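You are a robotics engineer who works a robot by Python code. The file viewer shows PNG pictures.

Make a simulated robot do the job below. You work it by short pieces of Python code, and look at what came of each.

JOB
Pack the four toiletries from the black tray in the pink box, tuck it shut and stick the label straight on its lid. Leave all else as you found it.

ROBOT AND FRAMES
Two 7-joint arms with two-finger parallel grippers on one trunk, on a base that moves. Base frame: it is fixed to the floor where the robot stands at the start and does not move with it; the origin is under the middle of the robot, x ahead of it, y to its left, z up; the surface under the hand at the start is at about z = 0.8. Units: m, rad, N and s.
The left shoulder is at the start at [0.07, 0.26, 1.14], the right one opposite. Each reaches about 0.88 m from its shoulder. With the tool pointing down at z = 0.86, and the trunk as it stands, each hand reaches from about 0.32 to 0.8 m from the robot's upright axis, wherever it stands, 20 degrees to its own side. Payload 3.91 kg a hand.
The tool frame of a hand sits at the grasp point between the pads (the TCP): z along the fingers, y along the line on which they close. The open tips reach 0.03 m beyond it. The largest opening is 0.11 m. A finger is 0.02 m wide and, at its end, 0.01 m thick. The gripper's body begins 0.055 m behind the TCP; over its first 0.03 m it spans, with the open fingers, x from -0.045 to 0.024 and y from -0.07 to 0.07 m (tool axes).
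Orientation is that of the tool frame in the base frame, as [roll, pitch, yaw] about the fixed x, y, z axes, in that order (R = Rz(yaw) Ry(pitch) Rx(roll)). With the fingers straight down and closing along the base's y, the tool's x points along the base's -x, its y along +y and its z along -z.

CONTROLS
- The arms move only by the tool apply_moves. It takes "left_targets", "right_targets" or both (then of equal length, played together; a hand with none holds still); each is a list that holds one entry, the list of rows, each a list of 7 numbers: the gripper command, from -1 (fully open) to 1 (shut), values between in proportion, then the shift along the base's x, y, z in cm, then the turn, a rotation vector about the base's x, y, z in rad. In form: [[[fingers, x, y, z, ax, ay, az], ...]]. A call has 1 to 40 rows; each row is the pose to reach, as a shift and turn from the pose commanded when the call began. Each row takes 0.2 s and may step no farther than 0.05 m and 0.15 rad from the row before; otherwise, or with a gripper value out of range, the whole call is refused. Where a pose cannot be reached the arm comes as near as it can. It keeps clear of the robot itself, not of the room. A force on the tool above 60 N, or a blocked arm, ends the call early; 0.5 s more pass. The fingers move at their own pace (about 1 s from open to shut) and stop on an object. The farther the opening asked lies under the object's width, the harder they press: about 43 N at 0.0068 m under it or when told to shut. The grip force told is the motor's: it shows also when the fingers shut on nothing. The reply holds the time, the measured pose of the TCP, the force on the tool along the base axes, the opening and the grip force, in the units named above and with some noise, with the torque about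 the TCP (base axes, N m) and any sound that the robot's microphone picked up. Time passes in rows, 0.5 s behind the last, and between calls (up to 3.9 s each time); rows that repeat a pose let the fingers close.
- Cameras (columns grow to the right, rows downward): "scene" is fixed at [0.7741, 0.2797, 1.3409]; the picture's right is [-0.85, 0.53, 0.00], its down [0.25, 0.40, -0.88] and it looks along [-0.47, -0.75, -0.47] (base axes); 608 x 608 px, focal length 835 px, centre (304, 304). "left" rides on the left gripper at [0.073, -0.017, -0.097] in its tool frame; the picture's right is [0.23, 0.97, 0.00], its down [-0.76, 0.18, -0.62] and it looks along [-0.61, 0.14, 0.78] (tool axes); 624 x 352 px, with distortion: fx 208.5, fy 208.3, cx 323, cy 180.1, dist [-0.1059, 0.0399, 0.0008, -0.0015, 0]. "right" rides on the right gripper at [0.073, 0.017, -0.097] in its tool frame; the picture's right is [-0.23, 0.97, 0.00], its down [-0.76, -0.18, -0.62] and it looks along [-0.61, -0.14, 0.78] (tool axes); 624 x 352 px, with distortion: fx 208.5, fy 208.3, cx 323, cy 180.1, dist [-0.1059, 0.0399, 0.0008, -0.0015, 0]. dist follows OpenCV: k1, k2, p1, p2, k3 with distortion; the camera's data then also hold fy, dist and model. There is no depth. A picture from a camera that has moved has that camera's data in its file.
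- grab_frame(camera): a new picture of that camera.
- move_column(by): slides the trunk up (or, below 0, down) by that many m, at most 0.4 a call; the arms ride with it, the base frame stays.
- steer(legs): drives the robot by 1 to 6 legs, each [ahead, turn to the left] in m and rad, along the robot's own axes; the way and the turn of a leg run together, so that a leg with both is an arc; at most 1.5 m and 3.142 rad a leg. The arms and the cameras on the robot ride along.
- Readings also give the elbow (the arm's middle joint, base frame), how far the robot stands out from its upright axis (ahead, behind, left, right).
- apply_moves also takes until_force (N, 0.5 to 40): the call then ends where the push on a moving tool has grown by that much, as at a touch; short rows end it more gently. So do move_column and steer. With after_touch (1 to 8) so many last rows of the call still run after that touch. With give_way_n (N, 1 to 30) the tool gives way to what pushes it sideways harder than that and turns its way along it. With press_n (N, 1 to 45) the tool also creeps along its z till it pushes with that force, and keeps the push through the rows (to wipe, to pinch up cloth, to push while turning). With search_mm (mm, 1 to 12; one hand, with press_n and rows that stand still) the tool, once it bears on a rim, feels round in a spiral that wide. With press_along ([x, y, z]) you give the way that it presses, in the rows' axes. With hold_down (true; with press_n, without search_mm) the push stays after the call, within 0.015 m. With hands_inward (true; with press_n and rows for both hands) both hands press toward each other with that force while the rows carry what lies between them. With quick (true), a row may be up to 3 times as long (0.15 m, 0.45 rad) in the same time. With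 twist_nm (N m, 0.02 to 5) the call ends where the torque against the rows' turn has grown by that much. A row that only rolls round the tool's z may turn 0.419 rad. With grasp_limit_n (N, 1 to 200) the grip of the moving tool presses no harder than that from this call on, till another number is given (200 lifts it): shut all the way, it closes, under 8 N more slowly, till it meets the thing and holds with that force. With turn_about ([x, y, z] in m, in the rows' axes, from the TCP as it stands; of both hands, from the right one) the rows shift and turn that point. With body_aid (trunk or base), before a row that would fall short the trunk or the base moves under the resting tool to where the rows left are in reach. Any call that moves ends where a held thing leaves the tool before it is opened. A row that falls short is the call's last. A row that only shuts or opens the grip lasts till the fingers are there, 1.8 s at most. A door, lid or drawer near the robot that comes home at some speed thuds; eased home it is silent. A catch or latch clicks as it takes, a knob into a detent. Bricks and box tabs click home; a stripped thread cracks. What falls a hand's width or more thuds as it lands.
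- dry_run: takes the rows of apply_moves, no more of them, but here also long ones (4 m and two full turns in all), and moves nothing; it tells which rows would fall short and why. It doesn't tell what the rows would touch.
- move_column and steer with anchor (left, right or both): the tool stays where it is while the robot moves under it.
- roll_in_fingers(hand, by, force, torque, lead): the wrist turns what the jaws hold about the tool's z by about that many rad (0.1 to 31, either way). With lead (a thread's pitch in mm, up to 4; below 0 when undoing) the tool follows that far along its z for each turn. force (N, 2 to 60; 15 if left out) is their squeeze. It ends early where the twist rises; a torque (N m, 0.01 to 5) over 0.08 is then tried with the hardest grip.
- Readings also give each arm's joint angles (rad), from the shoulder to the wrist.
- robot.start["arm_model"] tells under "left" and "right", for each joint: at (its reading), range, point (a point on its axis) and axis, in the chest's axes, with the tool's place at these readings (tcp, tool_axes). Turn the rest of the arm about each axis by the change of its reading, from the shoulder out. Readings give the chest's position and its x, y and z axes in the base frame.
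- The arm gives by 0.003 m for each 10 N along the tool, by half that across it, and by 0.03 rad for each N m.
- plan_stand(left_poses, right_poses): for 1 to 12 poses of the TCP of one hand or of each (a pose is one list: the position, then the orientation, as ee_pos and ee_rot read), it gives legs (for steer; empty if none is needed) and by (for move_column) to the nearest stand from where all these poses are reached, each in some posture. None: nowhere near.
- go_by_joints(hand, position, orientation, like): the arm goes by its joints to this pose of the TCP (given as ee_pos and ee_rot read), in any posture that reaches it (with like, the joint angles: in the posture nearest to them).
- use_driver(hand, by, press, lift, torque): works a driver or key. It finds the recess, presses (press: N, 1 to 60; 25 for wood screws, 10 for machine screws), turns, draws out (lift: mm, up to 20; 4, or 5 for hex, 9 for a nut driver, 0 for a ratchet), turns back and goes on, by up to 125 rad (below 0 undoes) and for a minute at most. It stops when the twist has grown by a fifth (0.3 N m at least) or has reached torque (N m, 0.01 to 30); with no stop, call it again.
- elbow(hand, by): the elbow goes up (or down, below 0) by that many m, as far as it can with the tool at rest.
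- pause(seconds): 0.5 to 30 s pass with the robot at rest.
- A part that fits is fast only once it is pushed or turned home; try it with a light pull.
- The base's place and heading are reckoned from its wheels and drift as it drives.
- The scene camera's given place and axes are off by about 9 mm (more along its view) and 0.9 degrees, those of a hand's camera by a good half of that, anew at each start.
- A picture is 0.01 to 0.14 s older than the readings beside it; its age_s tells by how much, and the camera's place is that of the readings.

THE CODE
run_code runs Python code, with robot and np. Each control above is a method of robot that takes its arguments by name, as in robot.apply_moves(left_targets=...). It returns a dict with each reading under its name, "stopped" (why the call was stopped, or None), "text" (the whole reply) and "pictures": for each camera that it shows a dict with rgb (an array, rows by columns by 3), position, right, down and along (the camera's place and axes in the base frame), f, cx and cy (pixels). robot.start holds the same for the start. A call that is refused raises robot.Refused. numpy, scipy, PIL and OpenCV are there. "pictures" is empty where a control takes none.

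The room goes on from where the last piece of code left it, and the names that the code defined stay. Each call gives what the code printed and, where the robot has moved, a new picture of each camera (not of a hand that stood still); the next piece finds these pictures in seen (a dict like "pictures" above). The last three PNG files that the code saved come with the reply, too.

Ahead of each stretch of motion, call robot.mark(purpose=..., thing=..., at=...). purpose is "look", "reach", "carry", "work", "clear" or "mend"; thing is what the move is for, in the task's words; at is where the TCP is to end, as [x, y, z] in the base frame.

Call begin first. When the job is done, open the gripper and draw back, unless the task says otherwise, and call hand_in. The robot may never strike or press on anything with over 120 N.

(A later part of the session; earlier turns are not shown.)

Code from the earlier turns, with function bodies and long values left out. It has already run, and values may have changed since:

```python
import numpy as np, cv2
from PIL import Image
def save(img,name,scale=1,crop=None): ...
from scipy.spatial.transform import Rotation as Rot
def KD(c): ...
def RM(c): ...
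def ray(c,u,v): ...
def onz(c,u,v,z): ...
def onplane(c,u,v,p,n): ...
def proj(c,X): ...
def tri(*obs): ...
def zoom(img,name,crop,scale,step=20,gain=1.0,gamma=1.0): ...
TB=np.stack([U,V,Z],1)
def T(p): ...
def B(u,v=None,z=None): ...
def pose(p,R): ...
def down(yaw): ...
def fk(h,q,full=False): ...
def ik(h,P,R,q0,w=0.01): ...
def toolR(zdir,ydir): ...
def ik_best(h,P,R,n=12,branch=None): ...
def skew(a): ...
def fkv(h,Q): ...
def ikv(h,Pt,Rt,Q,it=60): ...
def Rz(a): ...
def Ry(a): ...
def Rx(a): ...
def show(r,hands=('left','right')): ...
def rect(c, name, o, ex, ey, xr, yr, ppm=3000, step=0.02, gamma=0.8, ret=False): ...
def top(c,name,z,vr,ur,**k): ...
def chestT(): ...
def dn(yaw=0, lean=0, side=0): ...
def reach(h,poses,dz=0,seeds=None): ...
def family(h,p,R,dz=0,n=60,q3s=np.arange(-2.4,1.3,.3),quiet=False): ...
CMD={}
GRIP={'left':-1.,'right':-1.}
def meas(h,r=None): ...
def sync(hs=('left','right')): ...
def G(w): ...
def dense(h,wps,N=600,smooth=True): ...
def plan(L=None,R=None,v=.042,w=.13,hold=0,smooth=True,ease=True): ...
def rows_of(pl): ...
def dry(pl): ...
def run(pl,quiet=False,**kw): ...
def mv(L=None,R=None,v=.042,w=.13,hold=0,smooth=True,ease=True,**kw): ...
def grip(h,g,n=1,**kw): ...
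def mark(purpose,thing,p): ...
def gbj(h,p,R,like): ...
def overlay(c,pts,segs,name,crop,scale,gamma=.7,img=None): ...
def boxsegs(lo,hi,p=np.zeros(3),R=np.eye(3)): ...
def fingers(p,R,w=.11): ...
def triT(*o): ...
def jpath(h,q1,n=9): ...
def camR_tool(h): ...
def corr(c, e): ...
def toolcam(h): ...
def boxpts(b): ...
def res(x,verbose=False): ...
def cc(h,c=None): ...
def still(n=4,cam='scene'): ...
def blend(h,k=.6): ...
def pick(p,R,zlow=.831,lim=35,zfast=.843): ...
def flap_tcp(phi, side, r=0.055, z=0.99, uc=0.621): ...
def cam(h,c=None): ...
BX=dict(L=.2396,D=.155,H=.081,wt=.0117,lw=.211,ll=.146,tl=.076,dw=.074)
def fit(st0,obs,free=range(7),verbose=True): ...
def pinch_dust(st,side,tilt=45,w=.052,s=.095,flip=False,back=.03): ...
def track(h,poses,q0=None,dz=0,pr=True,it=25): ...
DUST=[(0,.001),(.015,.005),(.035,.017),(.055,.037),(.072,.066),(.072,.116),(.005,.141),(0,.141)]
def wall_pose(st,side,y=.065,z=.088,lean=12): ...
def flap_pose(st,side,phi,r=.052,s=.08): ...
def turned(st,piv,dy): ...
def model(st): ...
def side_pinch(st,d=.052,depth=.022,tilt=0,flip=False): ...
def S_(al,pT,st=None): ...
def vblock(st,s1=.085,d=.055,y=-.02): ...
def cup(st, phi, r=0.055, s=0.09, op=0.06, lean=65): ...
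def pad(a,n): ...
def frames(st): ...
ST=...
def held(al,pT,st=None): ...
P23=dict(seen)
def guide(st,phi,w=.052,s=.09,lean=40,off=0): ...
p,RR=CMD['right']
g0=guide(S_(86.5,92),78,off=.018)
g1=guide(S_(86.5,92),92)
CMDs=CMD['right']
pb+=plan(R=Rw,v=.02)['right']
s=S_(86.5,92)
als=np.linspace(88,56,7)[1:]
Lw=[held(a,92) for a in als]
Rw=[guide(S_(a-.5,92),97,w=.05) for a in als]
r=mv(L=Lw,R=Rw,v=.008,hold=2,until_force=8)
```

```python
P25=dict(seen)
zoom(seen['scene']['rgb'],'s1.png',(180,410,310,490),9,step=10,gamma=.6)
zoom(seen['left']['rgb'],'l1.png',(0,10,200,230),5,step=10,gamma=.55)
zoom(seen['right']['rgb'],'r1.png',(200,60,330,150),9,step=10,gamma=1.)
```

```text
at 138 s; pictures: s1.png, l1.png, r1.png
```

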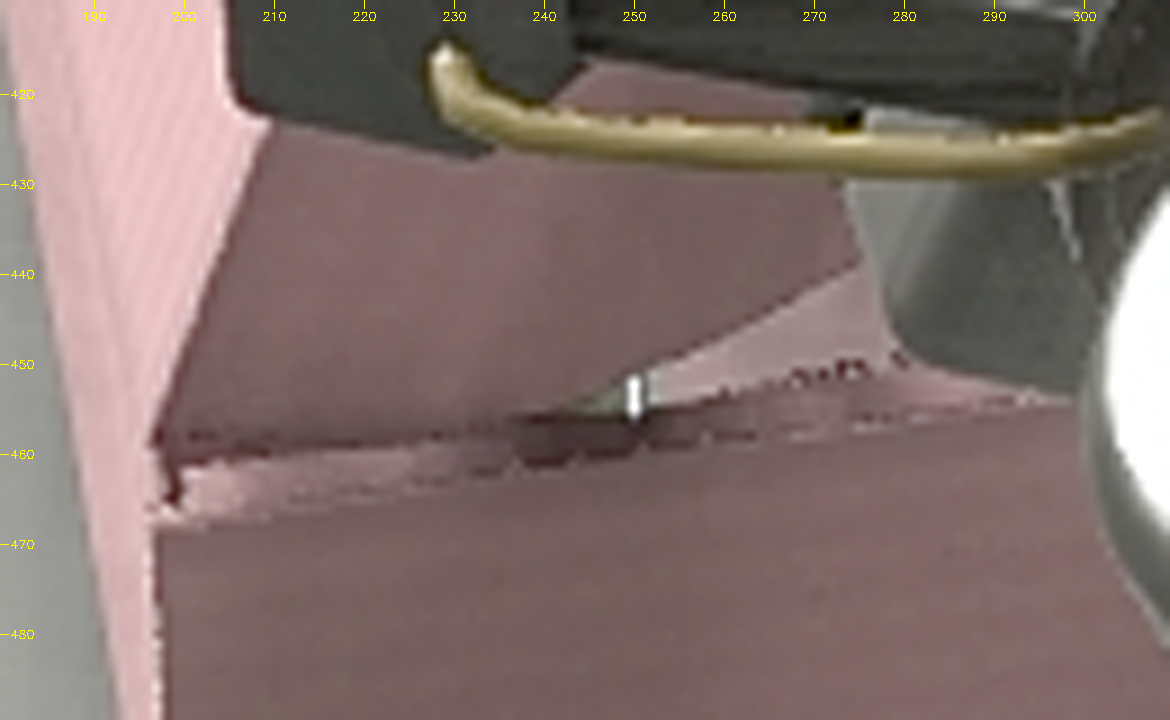

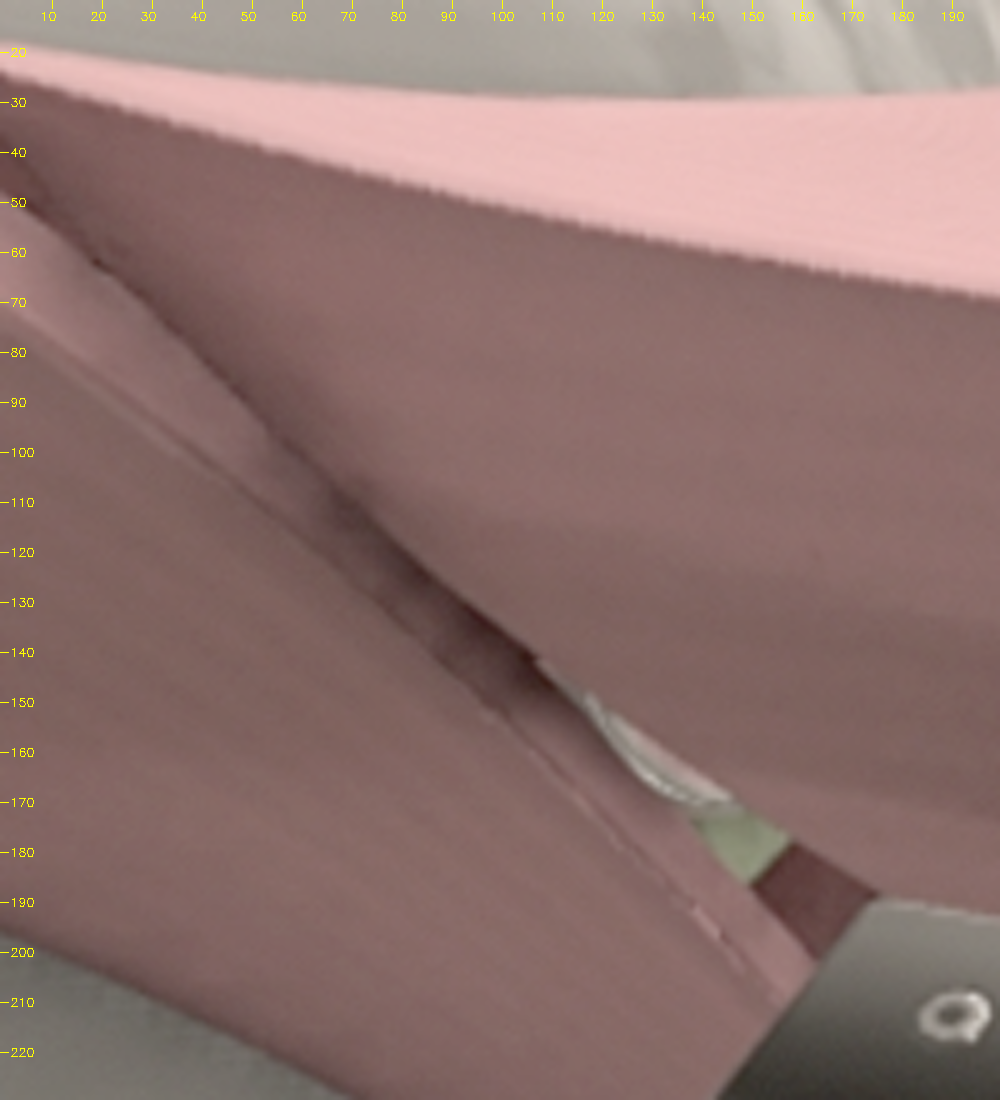

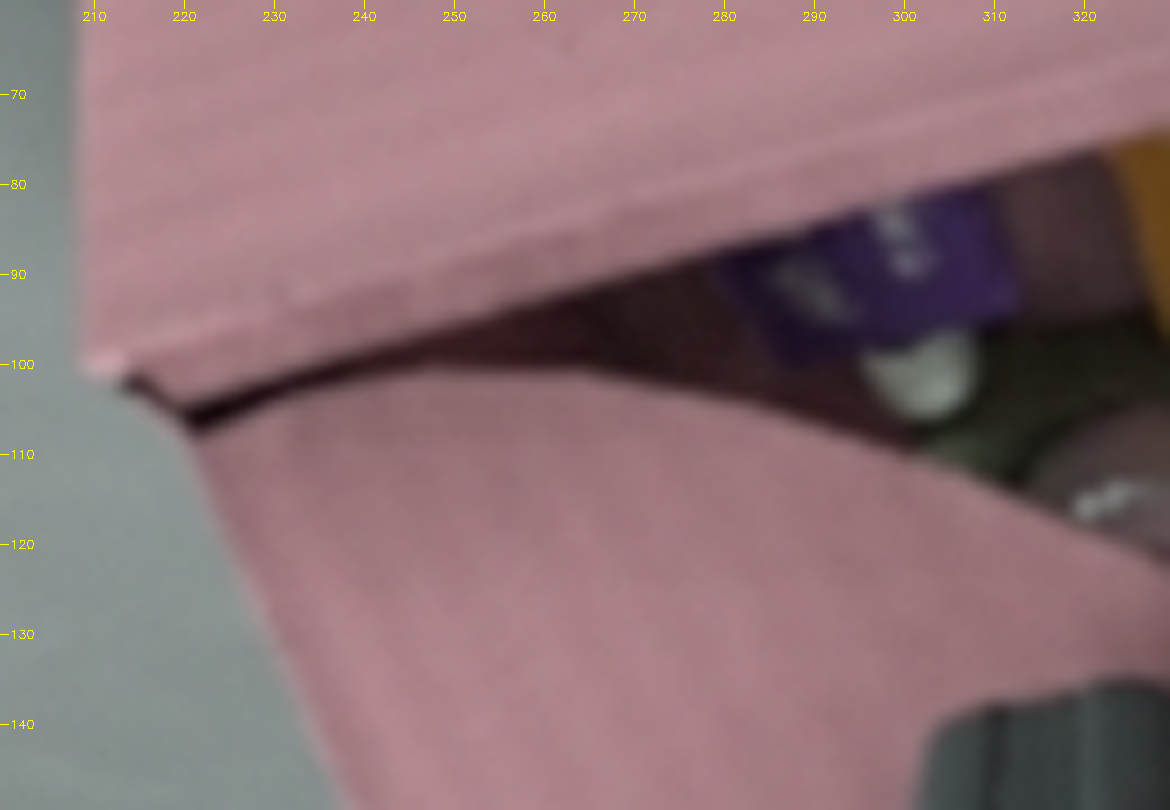

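```python
a=P23['left']['rgb'].astype(float);b=P25['left']['rgb'].astype(float)
def edges(a):
    g=cv2.GaussianBlur(np.log(a.mean(2)+20)*90,(0,0),.8);g=cv2.resize(g,None,fx=3,fy=3,interpolation=cv2.INTER_CUBIC);return cv2.Canny(np.clip(g-250,0,255).astype(np.uint8),6,16)
ea,eb=edges(a),edges(b);im=cv2.resize(P25['left']['rgb'],None,fx=3,fy=3,interpolation=cv2.INTER_CUBIC).copy();im[ea>0]=(0,255,0);im[eb>0]=(255,255,0)
Image.fromarray(im[:750,:1150]).save('l1.png')
# left flap angle from the scene picture: points on its curved edge against the model
cs=cam('scene',P25['scene'])
for ph in (75,80,85,90):
    W,lid,dust,tuck=frames(S_(67,92));print(ph,proj(cs,np.array([dust(1,w,s,.0015,ph) for w,s in DUST[:5]])@TB.T).round(1).tolist())
print(proj(cs,np.array([model(S_(67,92))[0][k] for k in ('BLt','itBL','itFL','FLt','lidL','lidR','BLb')])@TB.T).round(1).tolist())
zoom(seen['scene']['rgb'],'s1.png',(160,200,340,545),3,step=10,gamma=.7)
```

```text
75 [[193.9, 456.1], [211.4, 458.4], [237.4, 455.4], [266.9, 445.2], [297.5, 425.4]]
80 [[194.1, 456.2], [211.7, 457.6], [237.8, 453.5], [267.2, 442.3], [297.6, 421.7]]
85 [[194.2, 456.2], [211.9, 456.8], [237.8, 451.6], [267.0, 439.3], [297.1, 417.8]]
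90 [[194.4, 456.2], [211.9, 455.9], [237.6, 449.5], [266.4, 436.1], [296.0, 413.8]]
[[195.0, 467.6], [197.1, 458.9], [359.8, 437.1], [366.5, 444.4], [254.0, 313.8], [221.4, 220.0], [200.2, 537.8]]
at 138 s; pictures: l1.png, s1.png
```

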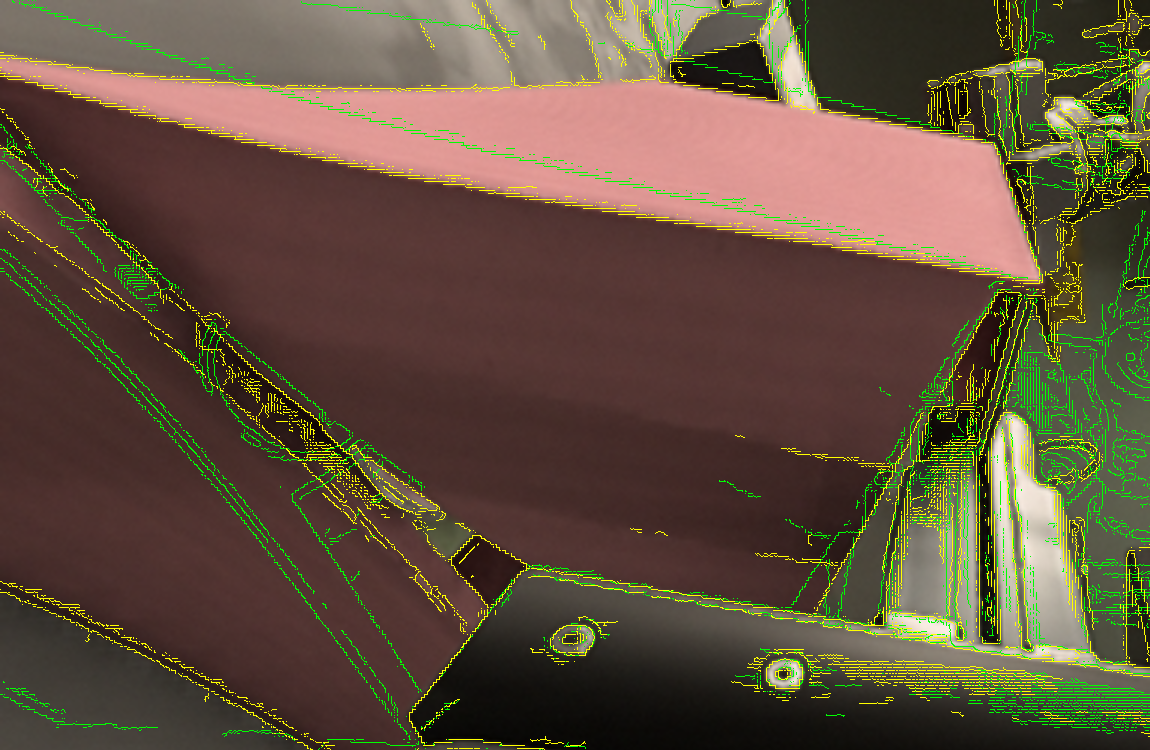

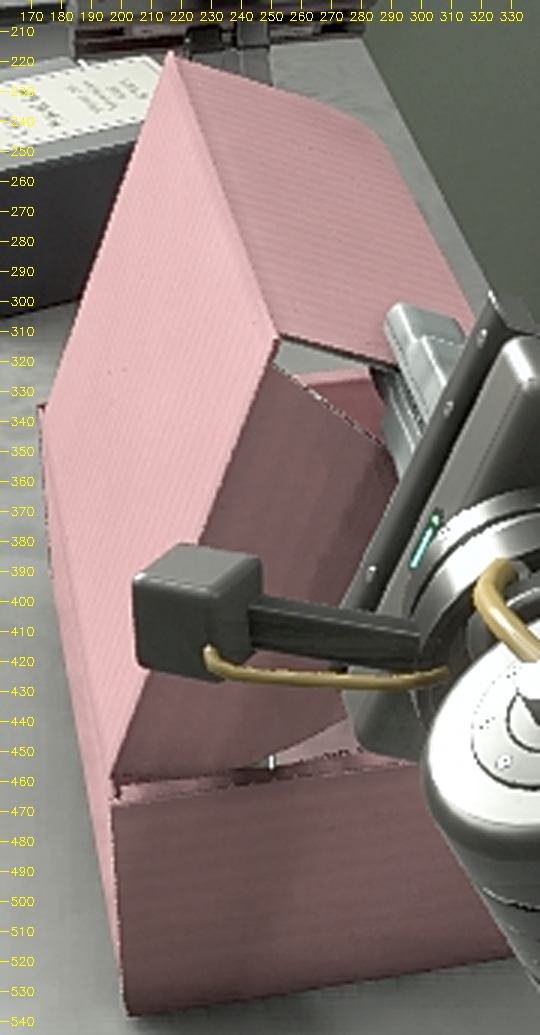

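```python
print(held(68.2,92)[0],meas('left')[0])
Lw=[held(72,88),held(76,75),held(79,62),held(80,50)]
Rw=[guide(S_(a,92),97,w=.05) for a in (72,76,79,80)]
mark('mend','lid of the pink box, left dust flap caught on the wall',Lw[-1][0])
r=mv(L=Lw,R=Rw,v=.012,w=.12,hold=3)
print([l for l in r['text'].split('\n') if 'mean' in l]);print(T(r['left_torque']))
blend('left',.4);blend('right',.4)
r=grip('left',G(.04),4)
```

```text
[ 0.507  -0.0627  0.9993] [ 0.5092 -0.0636  1.0037]
t 140.7 stopped: None
  left T [ 0.5407 -0.0622  1.0539] rot [1.571, 0.512, -0.344] F [0.6 0.1 0.1] tq [0.08, 0.03, 0.06] open 0.002 gf 42.9 q [ 1.19  0.73 -1.63  1.54 -0.05  0.93  0.05]
  right T [ 0.5431 -0.3029  0.98  ] rot [-3.128, 0.703, -1.896] F [0.1 0.4 0.7] tq [0.02, 0.03, 0.03] open 0.0 gf 30.5 q [ 1.46  0.81 -1.76  2.03 -0.67 -0.03  1.3 ]
  > left joints allow a turn about the tool's z of: [3.665, -3.665]
  > right joints allow a turn about the tool's z of: [1.745, -4.363]
   err left [2.1 0.3 1.1] 0.013
   err right [-1.8 -0.5  1. ] 0.012
['left_mean force: [0.57, 0.35, -0.27]', 'right_mean force: [0.14, -0.59, 0.18]']
[0.065  0.0554 0.06  ]
t 142.1 stopped: None
  left T [ 0.5405 -0.0632  1.0537] rot [1.568, 0.504, -0.343] F [0.2 0.5 0. ] tq [-0.03, 0.01, 0.0] open 0.0397 gf 0.1 q [ 1.19  0.73 -1.63  1.54 -0.05  0.93  0.04]
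  > left joints allow a turn about the tool's z of: [3.665, -3.665]
   err left [ 1.  -0.9  0.5] 0.017
at 142 s; pictures: scene, right, left
```

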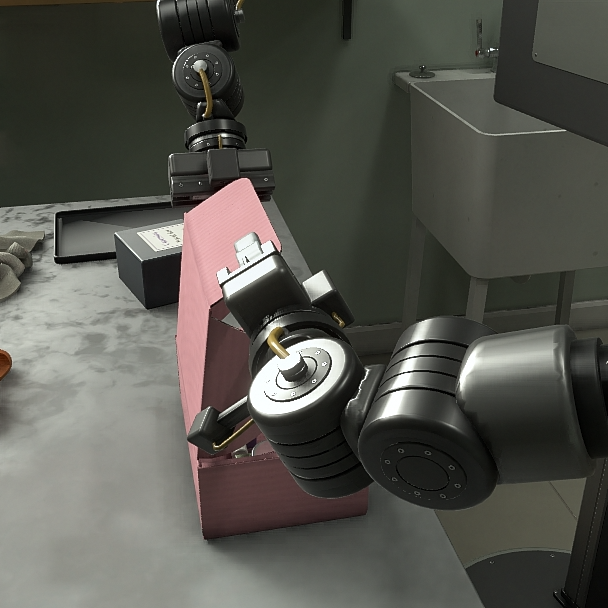

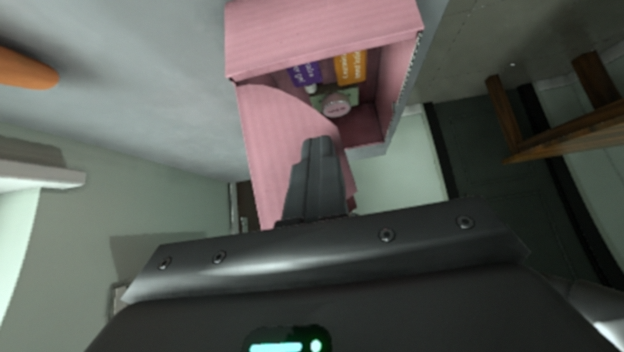

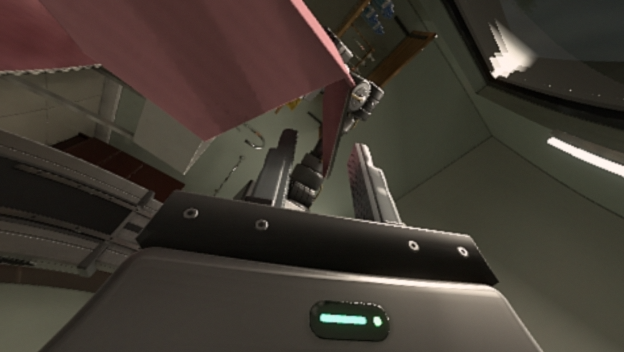

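```python
P26=dict(seen)
s=S_(81,46);s[4]=78;s[5]=95
overlay(cam('left'),[],model(s)[1],'l1.png',(0,0,400,220),3,gamma=.6)
overlay(cam('scene'),[],model(s)[1],'s1.png',(160,160,380,545),3,gamma=.7)
overlay(cam('right'),[],model(s)[1],'r1.png',(210,0,450,235),4,gamma=.9)
```

```text
at 142 s; pictures: l1.png, s1.png, r1.png
```

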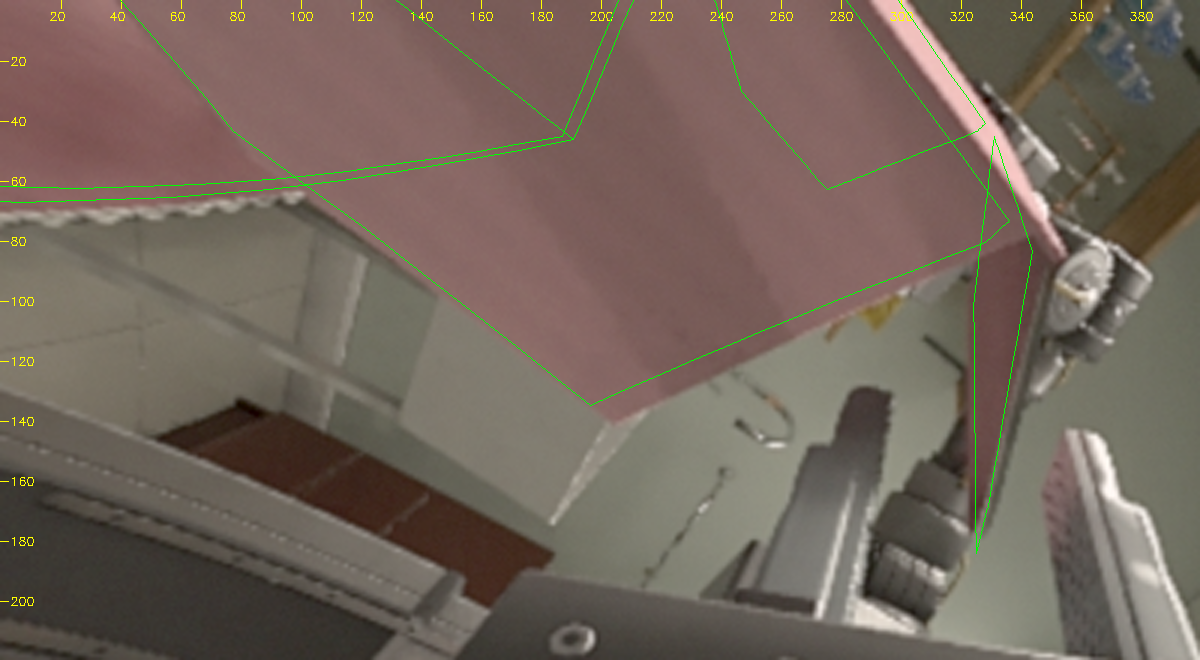

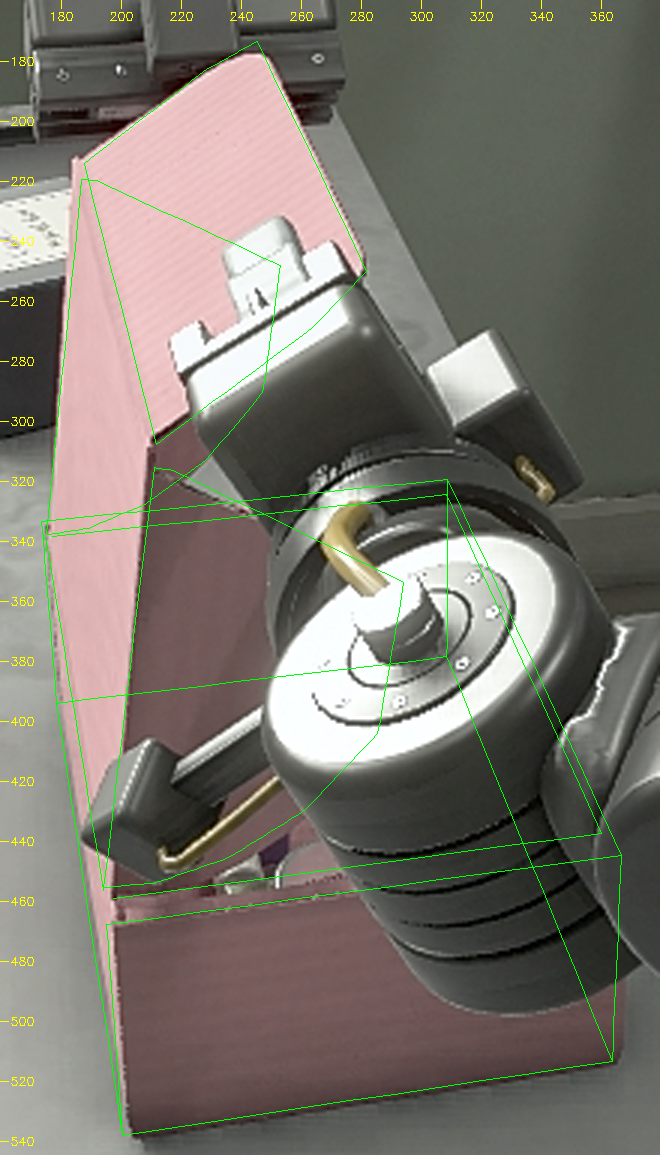

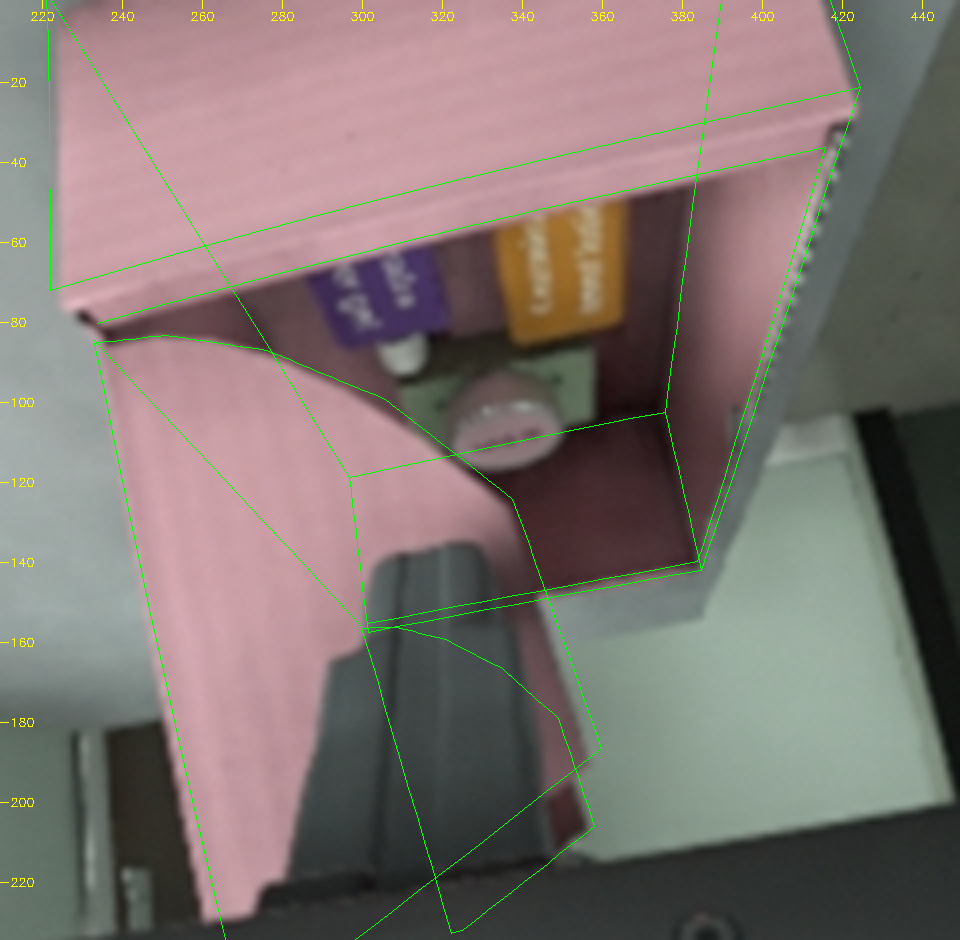

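```python
ST[:]=[.5300,-.1730,.5,82,77,95,47]
def lidcup(st,e=.02,gap=0.,op=.05,s=.108,t=80):
    W,lid,dust,tuck=frames(st);o=lid(0,0);es=lid(1,0)-o;ey=lid(0,1)-o;t=np.radians(t)
    z=-np.sin(t)*ey-np.cos(t)*es;x=-np.sin(t)*es+np.cos(t)*ey
    return lid(s,.1055-e,-.0015-gap+op/2)-.03*z,np.stack([x,np.cross(z,x),z],1)
p,RL=CMD['left']
pre=lidcup(ST,e=-.026,gap=.008);print(pre[0])
Lw=[(p+[0,.04,0],RL,G(.04)),(p+[.012,.058,-.025],Rot.from_rotvec(.4*Rot.from_matrix(pre[1]@RL.T).as_rotvec()).as_matrix()@RL,G(.05)),pre]
track('left',[w[:2] for w in Lw]+[lidcup(S_(a,47)) for a in (82,60,40)])
mark('reach','left edge of the lid and left dust flap',lidcup(ST)[0])
r=mv(L=Lw,v=.022);blend('left',.5)
```

```text
[ 0.5745 -0.0116  0.9925]
   [ 0.539 -0.022  1.053] [ 1.19  0.78 -1.62  1.5  -0.07  1.02  0.04] err 0.000 mg 0.94 elb [0.28 0.3  1.17]
   [ 0.551 -0.004  1.028] [ 1.18  0.77 -1.59  1.42 -0.21  1.03  0.29] err 0.000 mg 0.97 elb [0.28 0.3  1.16]
   [ 0.574 -0.012  0.992] [ 1.18  0.67 -1.58  1.27 -0.42  1.02  0.67] err 0.000 mg 0.99 elb [0.31 0.27 1.16]
   [ 0.567 -0.058  0.991] [ 1.15  0.64 -1.54  1.37 -0.4   0.88  0.71] err 0.000 mg 1.03 elb [0.31 0.26 1.14]
   [ 0.529 -0.058  0.969] [ 1.07  0.73 -1.58  1.53 -0.24  0.77  0.36] err 0.000 mg 0.99 elb [0.28 0.29 1.13]
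   [ 0.504 -0.058  0.937] [ 0.98  0.76 -1.63  1.56 -0.11  0.74 -0.01] err 0.000 mg 0.94 elb [0.26 0.29 1.11]
t 144.6 stopped: None
  left T [ 0.5752 -0.0097  0.9888] rot [2.41, 1.341, 0.516] F [0.4 0.1 0.9] tq [0.02, 0.02, 0.02] open 0.0496 gf 0.1 q [ 1.18  0.67 -1.57  1.26 -0.41  1.02  0.66]
  > left joints allow a turn about the tool's z of: [4.538, -2.967]
   err left [ 0.8  1.9 -3.7] 0.013
at 145 s; pictures: scene, left
```

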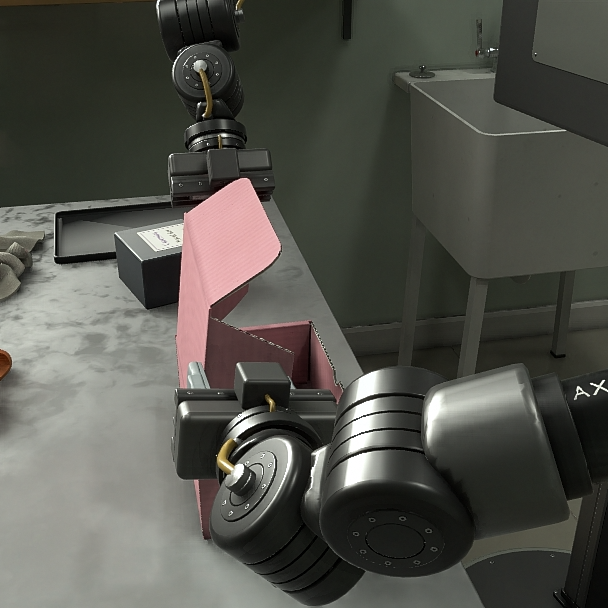

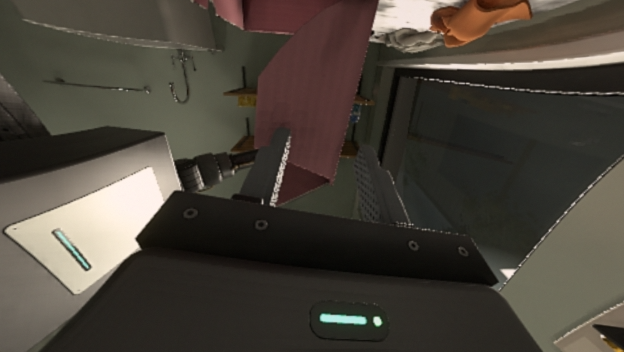

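```python
P27=dict(seen)
overlay(cam('left'),[],model(ST)[1]+fingers(*meas('left'),w=.05)+fingers(*lidcup(ST,gap=.008),w=.05),'l1.png',(170,0,420,230),4,gamma=.6)
```

```text
at 145 s; pictures: l1.png
```

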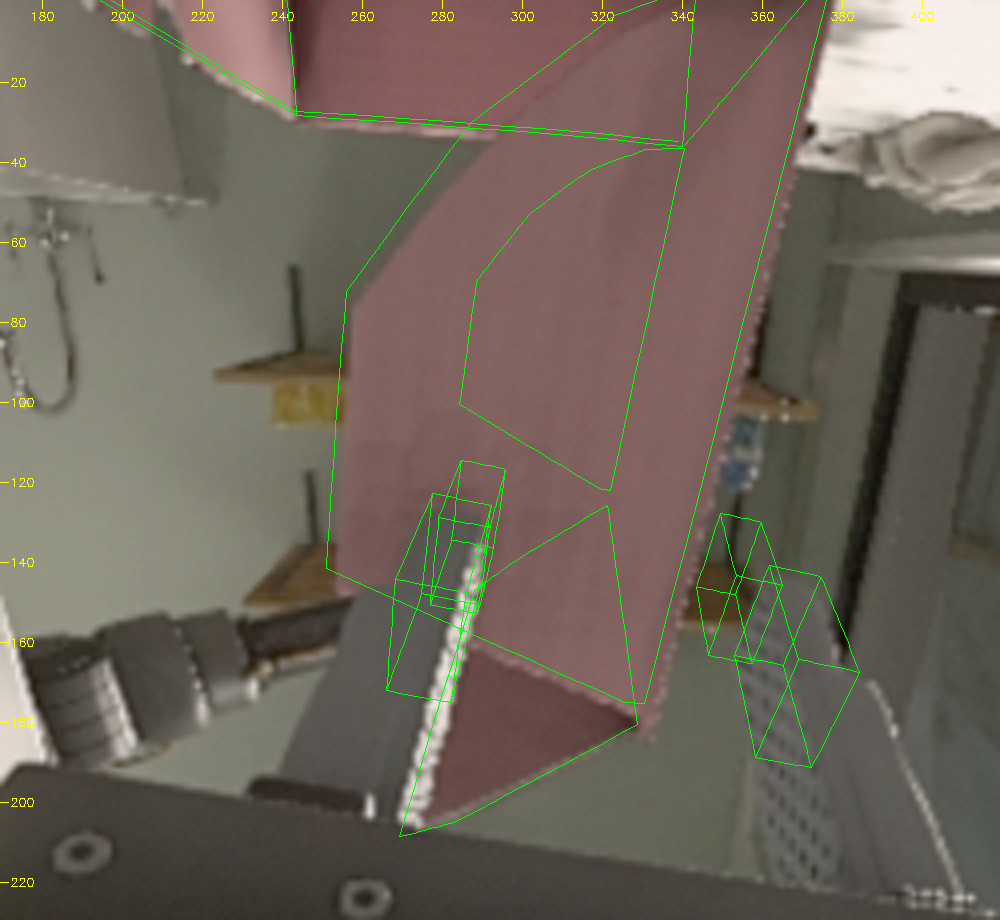

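```python
Lw=[lidcup(ST,e=0.,gap=.009),lidcup(ST,e=.019,gap=.008)];Rw=[guide(ST,99,w=.05),guide(ST,104,w=.05)]
mark('work','lid of the pink box, dust flaps going in',lidcup(S_(60,47))[0])
r=mv(L=Lw,R=Rw,v=.014,quiet=True)
als=[82,76,70,65,60]
Lw=[lidcup(S_(a,47),e=.019,gap=.001) for a in als];Rw=[guide(S_(a,47),104,w=.05) for a in als]
r=mv(L=Lw,R=Rw,v=.008,hold=2,until_force=7)
print([l for l in r['text'].split('\n') if 'mean' in l])
```

```text
t 148.8 stopped: None
  left T [ 0.528  -0.0581  0.9704] rot [1.85, 1.014, -0.007] F [1.8 1.9 2.3] tq [-0.08, 0.0, 0.01] open 0.05 gf 1.3 q [ 1.08  0.73 -1.6   1.52 -0.2   0.77  0.37]
  right T [ 0.519  -0.2959  0.9524] rot [-3.141, 0.703, -1.904] F [-1.  -1.1  0.1] tq [-0.02, -0.02, 0.02] open 0.0 gf 30.8 q [ 1.37  0.79 -1.77  2.06 -0.63 -0.12  1.28]
  > left joints allow a turn about the tool's z of: [3.84, -3.142]
  > right joints allow a turn about the tool's z of: [1.745, -4.363]
   err left [-1.9 -1.1  1.1] 0.011
   err right [-1.7 -0.8 -0.1] 0.007
['left_mean force: [1.96, 0.04, 1.87]', 'right_mean force: [0.19, -0.48, -0.04]']
at 149 s; pictures: scene, right, left
```

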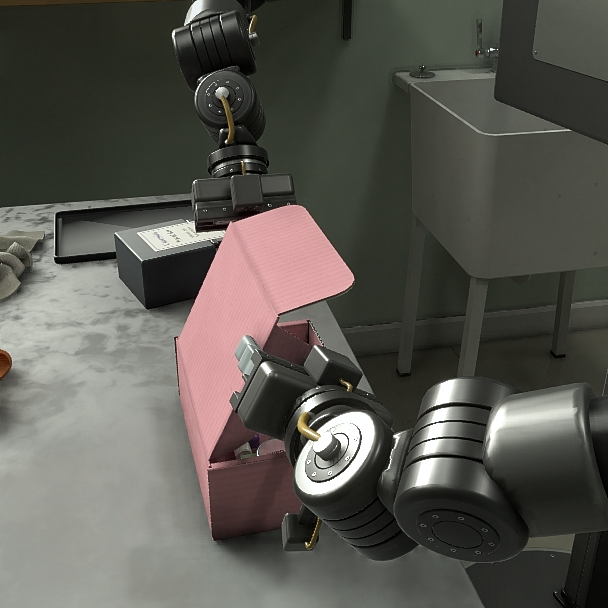

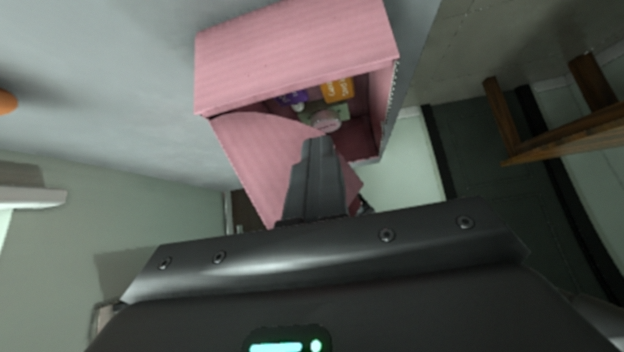

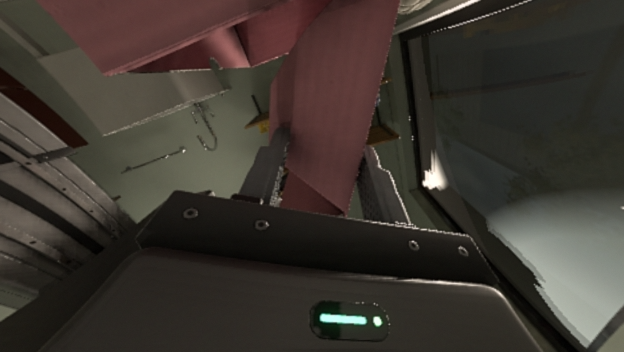

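```python
P28=dict(seen)
zoom(seen['scene']['rgb'],'s1.png',(165,195,375,550),3,step=10,gamma=.7)
zoom(seen['right']['rgb'],'r1.png',(180,0,420,235),4,step=10,gamma=.9)
```

```text
at 149 s; pictures: s1.png, r1.png
```

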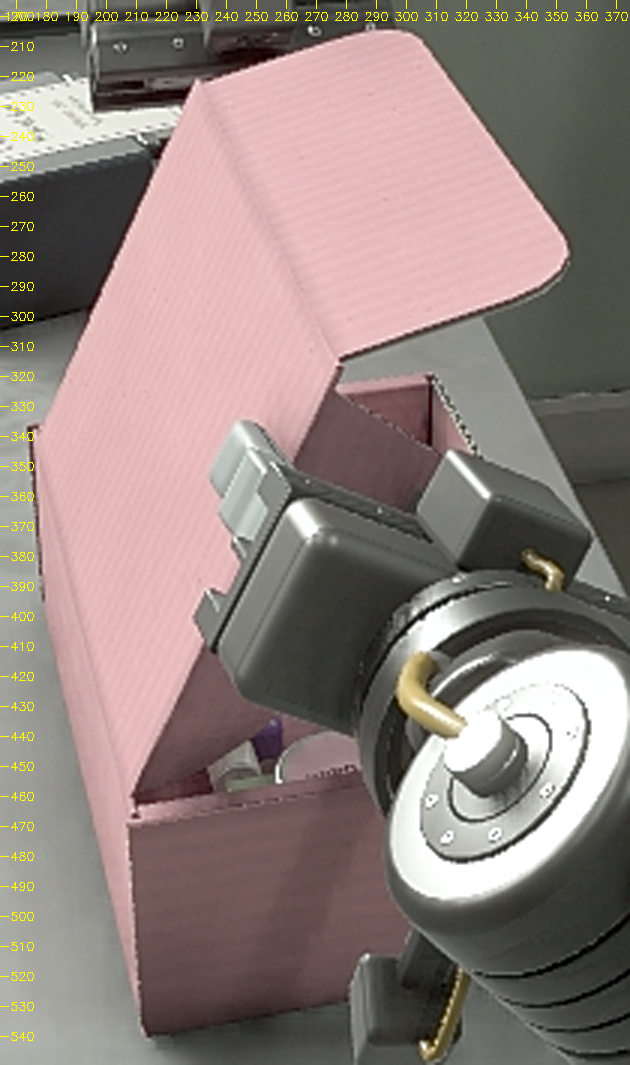

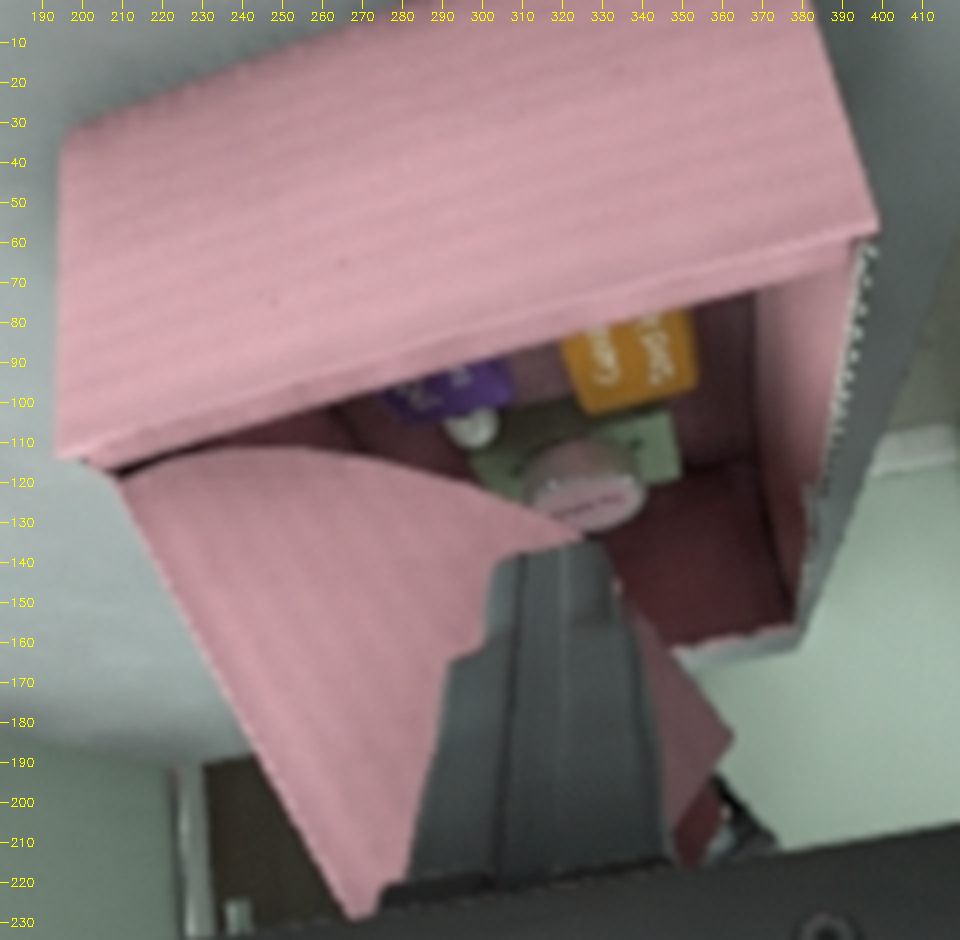

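```python
ST=fit([.526,-.172,2.5,64,110,102,44],[(cam('scene'),dict(BLb=(213,540),BLt=(207.5,469.5),BRt=(173.5,336.5),FRt=(309,319),lidR=(231,221.5),lidL=(278,314.5),hL=(209.5,459),mL=(338,293),mR=(283,205))),
  (cam('right'),dict(BRb=(195,33),FRt=(399,55),BRt=(193,113),hR=(208.5,119.5)))],free=[0,1,2,3,6])
overlay(cam('scene'),[],model(ST)[1],'s1.png',(165,195,375,550),3)
overlay(cam('right'),[],model(ST)[1],'r1.png',(180,0,420,235),4,gamma=.9)
```

```text
{'BLb': [0.6, 1.7], 'BLt': [1.6, 1.8], 'BRt': [0.4, 0.2], 'FRt': [-0.4, 0.4], 'lidR': [0.4, 3.2], 'lidL': [0.3, 3.8], 'hL': [-2.6, 0.7], 'mL': [-0.9, 0.4], 'mR': [-4.5, 0.2]}
{'BRb': [-0.2, -3.4], 'FRt': [0.4, -4.4], 'BRt': [0.7, -2.7], 'hR': [-1.1, 0.3]}
u,v,yaw,alpha,phiL,phiR,phiT [  0.5258  -0.1705   3.2038  63.1869 110.     102.      45.0427]
at 149 s; pictures: s1.png, r1.png
```

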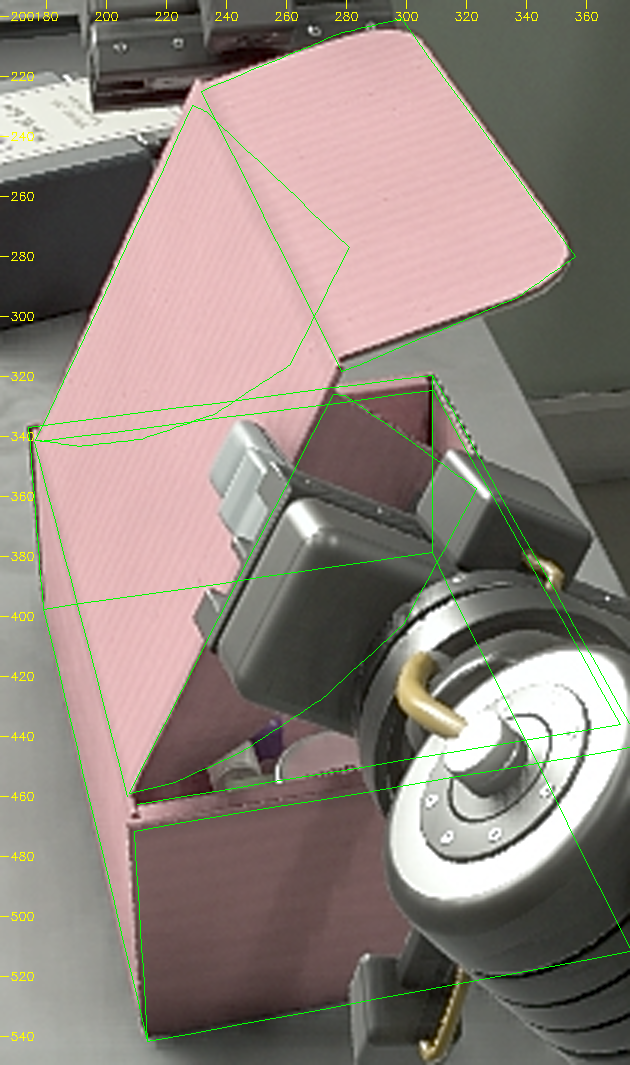

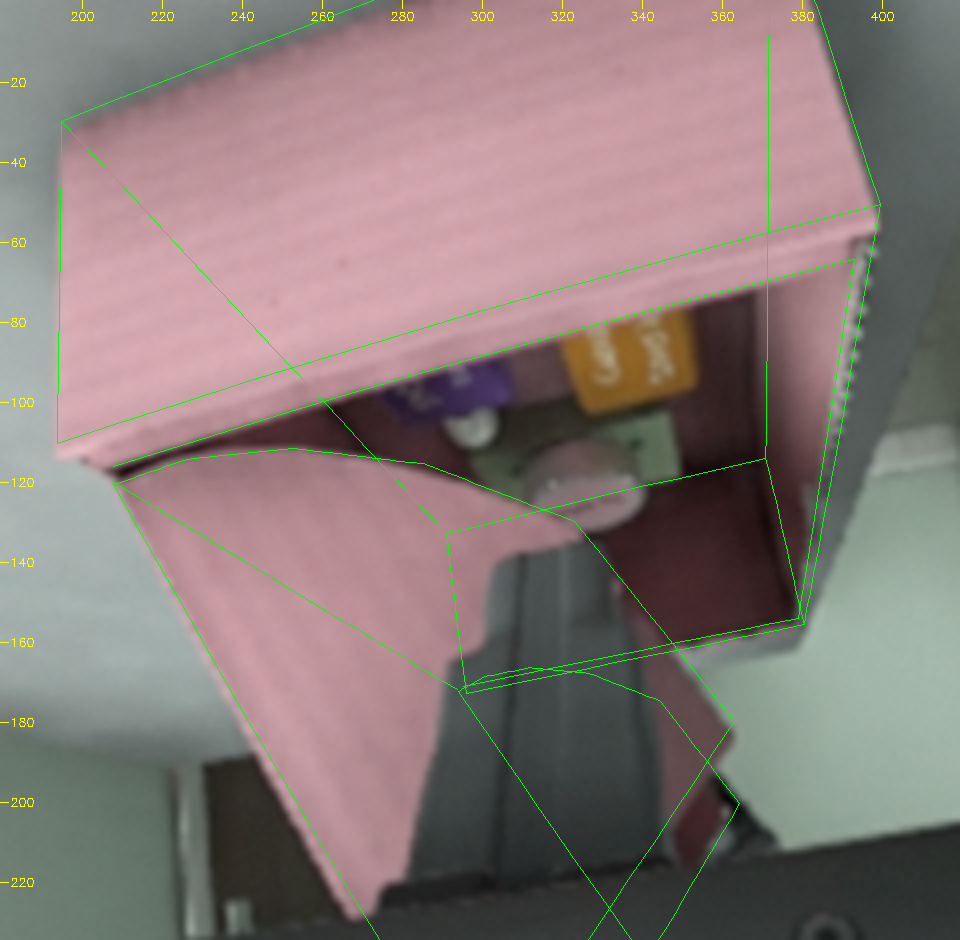

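```python
BX['H']=.0825
blend('left',.4);blend('right',.4)
print(lidcup(S_(63.2,45),e=.019,gap=.001)[0],CMD['left'][0])
als=[57,52,47,42]
Lw=[lidcup(S_(a,45),e=.019,gap=.001,s=.107) for a in als];Rw=[guide(S_(a,45),102,w=.047,s=sv) for a,sv in zip(als,(.092,.095,.098,.102))]
mark('work','lid of the pink box, dust flaps going in',Lw[-1][0])
r=mv(L=Lw,R=Rw,v=.008,hold=2,until_force=7)
print([l for l in r['text'].split('\n') if 'mean' in l])
```

```text
[ 0.5252 -0.0543  0.9734] [ 0.5291 -0.0574  0.9697]
t 151.3 stopped: None
  left T [ 0.4991 -0.0571  0.9416] rot [1.722, 0.715, -0.062] F [ 0.6 -0.2  2.7] tq [-0.08, 0.02, 0.04] open 0.05 gf 1.4 q [ 1.    0.79 -1.69  1.61 -0.02  0.68  0.06]
  right T [ 0.5018 -0.2967  0.9338] rot [-3.141, 0.699, -1.859] F [ 0.4 -0.7  0.2] tq [0.0, 0.02, 0.0] open 0.0 gf 30.1 q [ 1.35  0.78 -1.81  2.06 -0.6  -0.13  1.22]
  > left joints allow a turn about the tool's z of: [3.491, -3.491]
  > right joints allow a turn about the tool's z of: [1.745, -4.189]
   err left [ 1.1 -1.3  0.7] 0.005
   err right [-1.2 -0.4  0.9] 0.003
['left_mean force: [0.88, 0.61, 2.65]', 'right_mean force: [-0.63, -0.53, -0.24]']
at 151 s; pictures: scene, right, left
```

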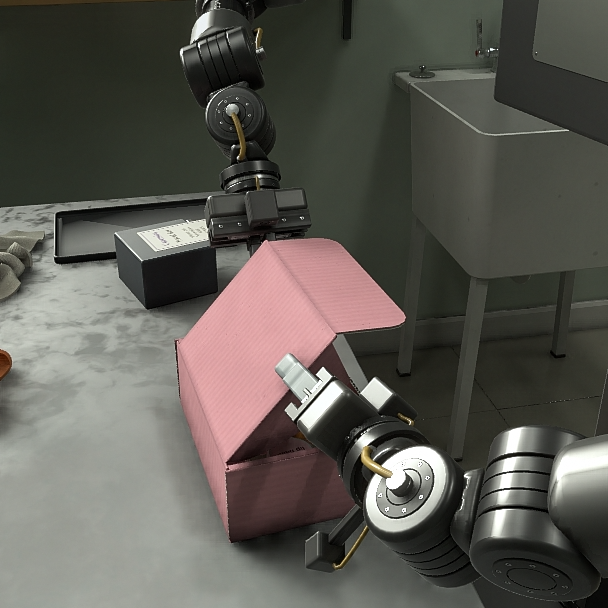

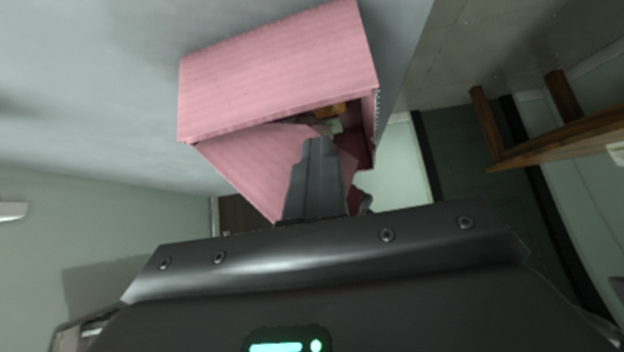

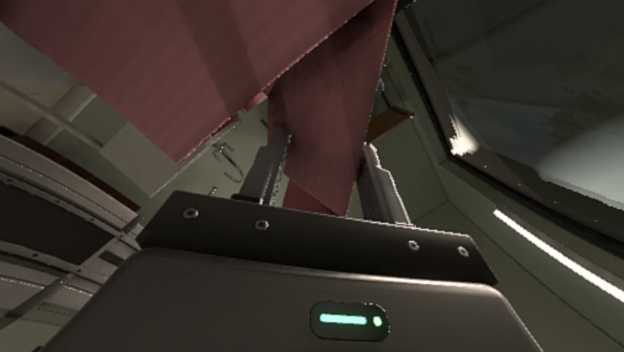

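```python
P29=dict(seen)
zoom(seen['scene']['rgb'],'s1.png',(165,225,415,555),4,step=10,gamma=.7)
zoom(seen['right']['rgb'],'r1.png',(165,0,405,235),4,step=10,gamma=.9)
```

```text
at 151 s; pictures: s1.png, r1.png
```

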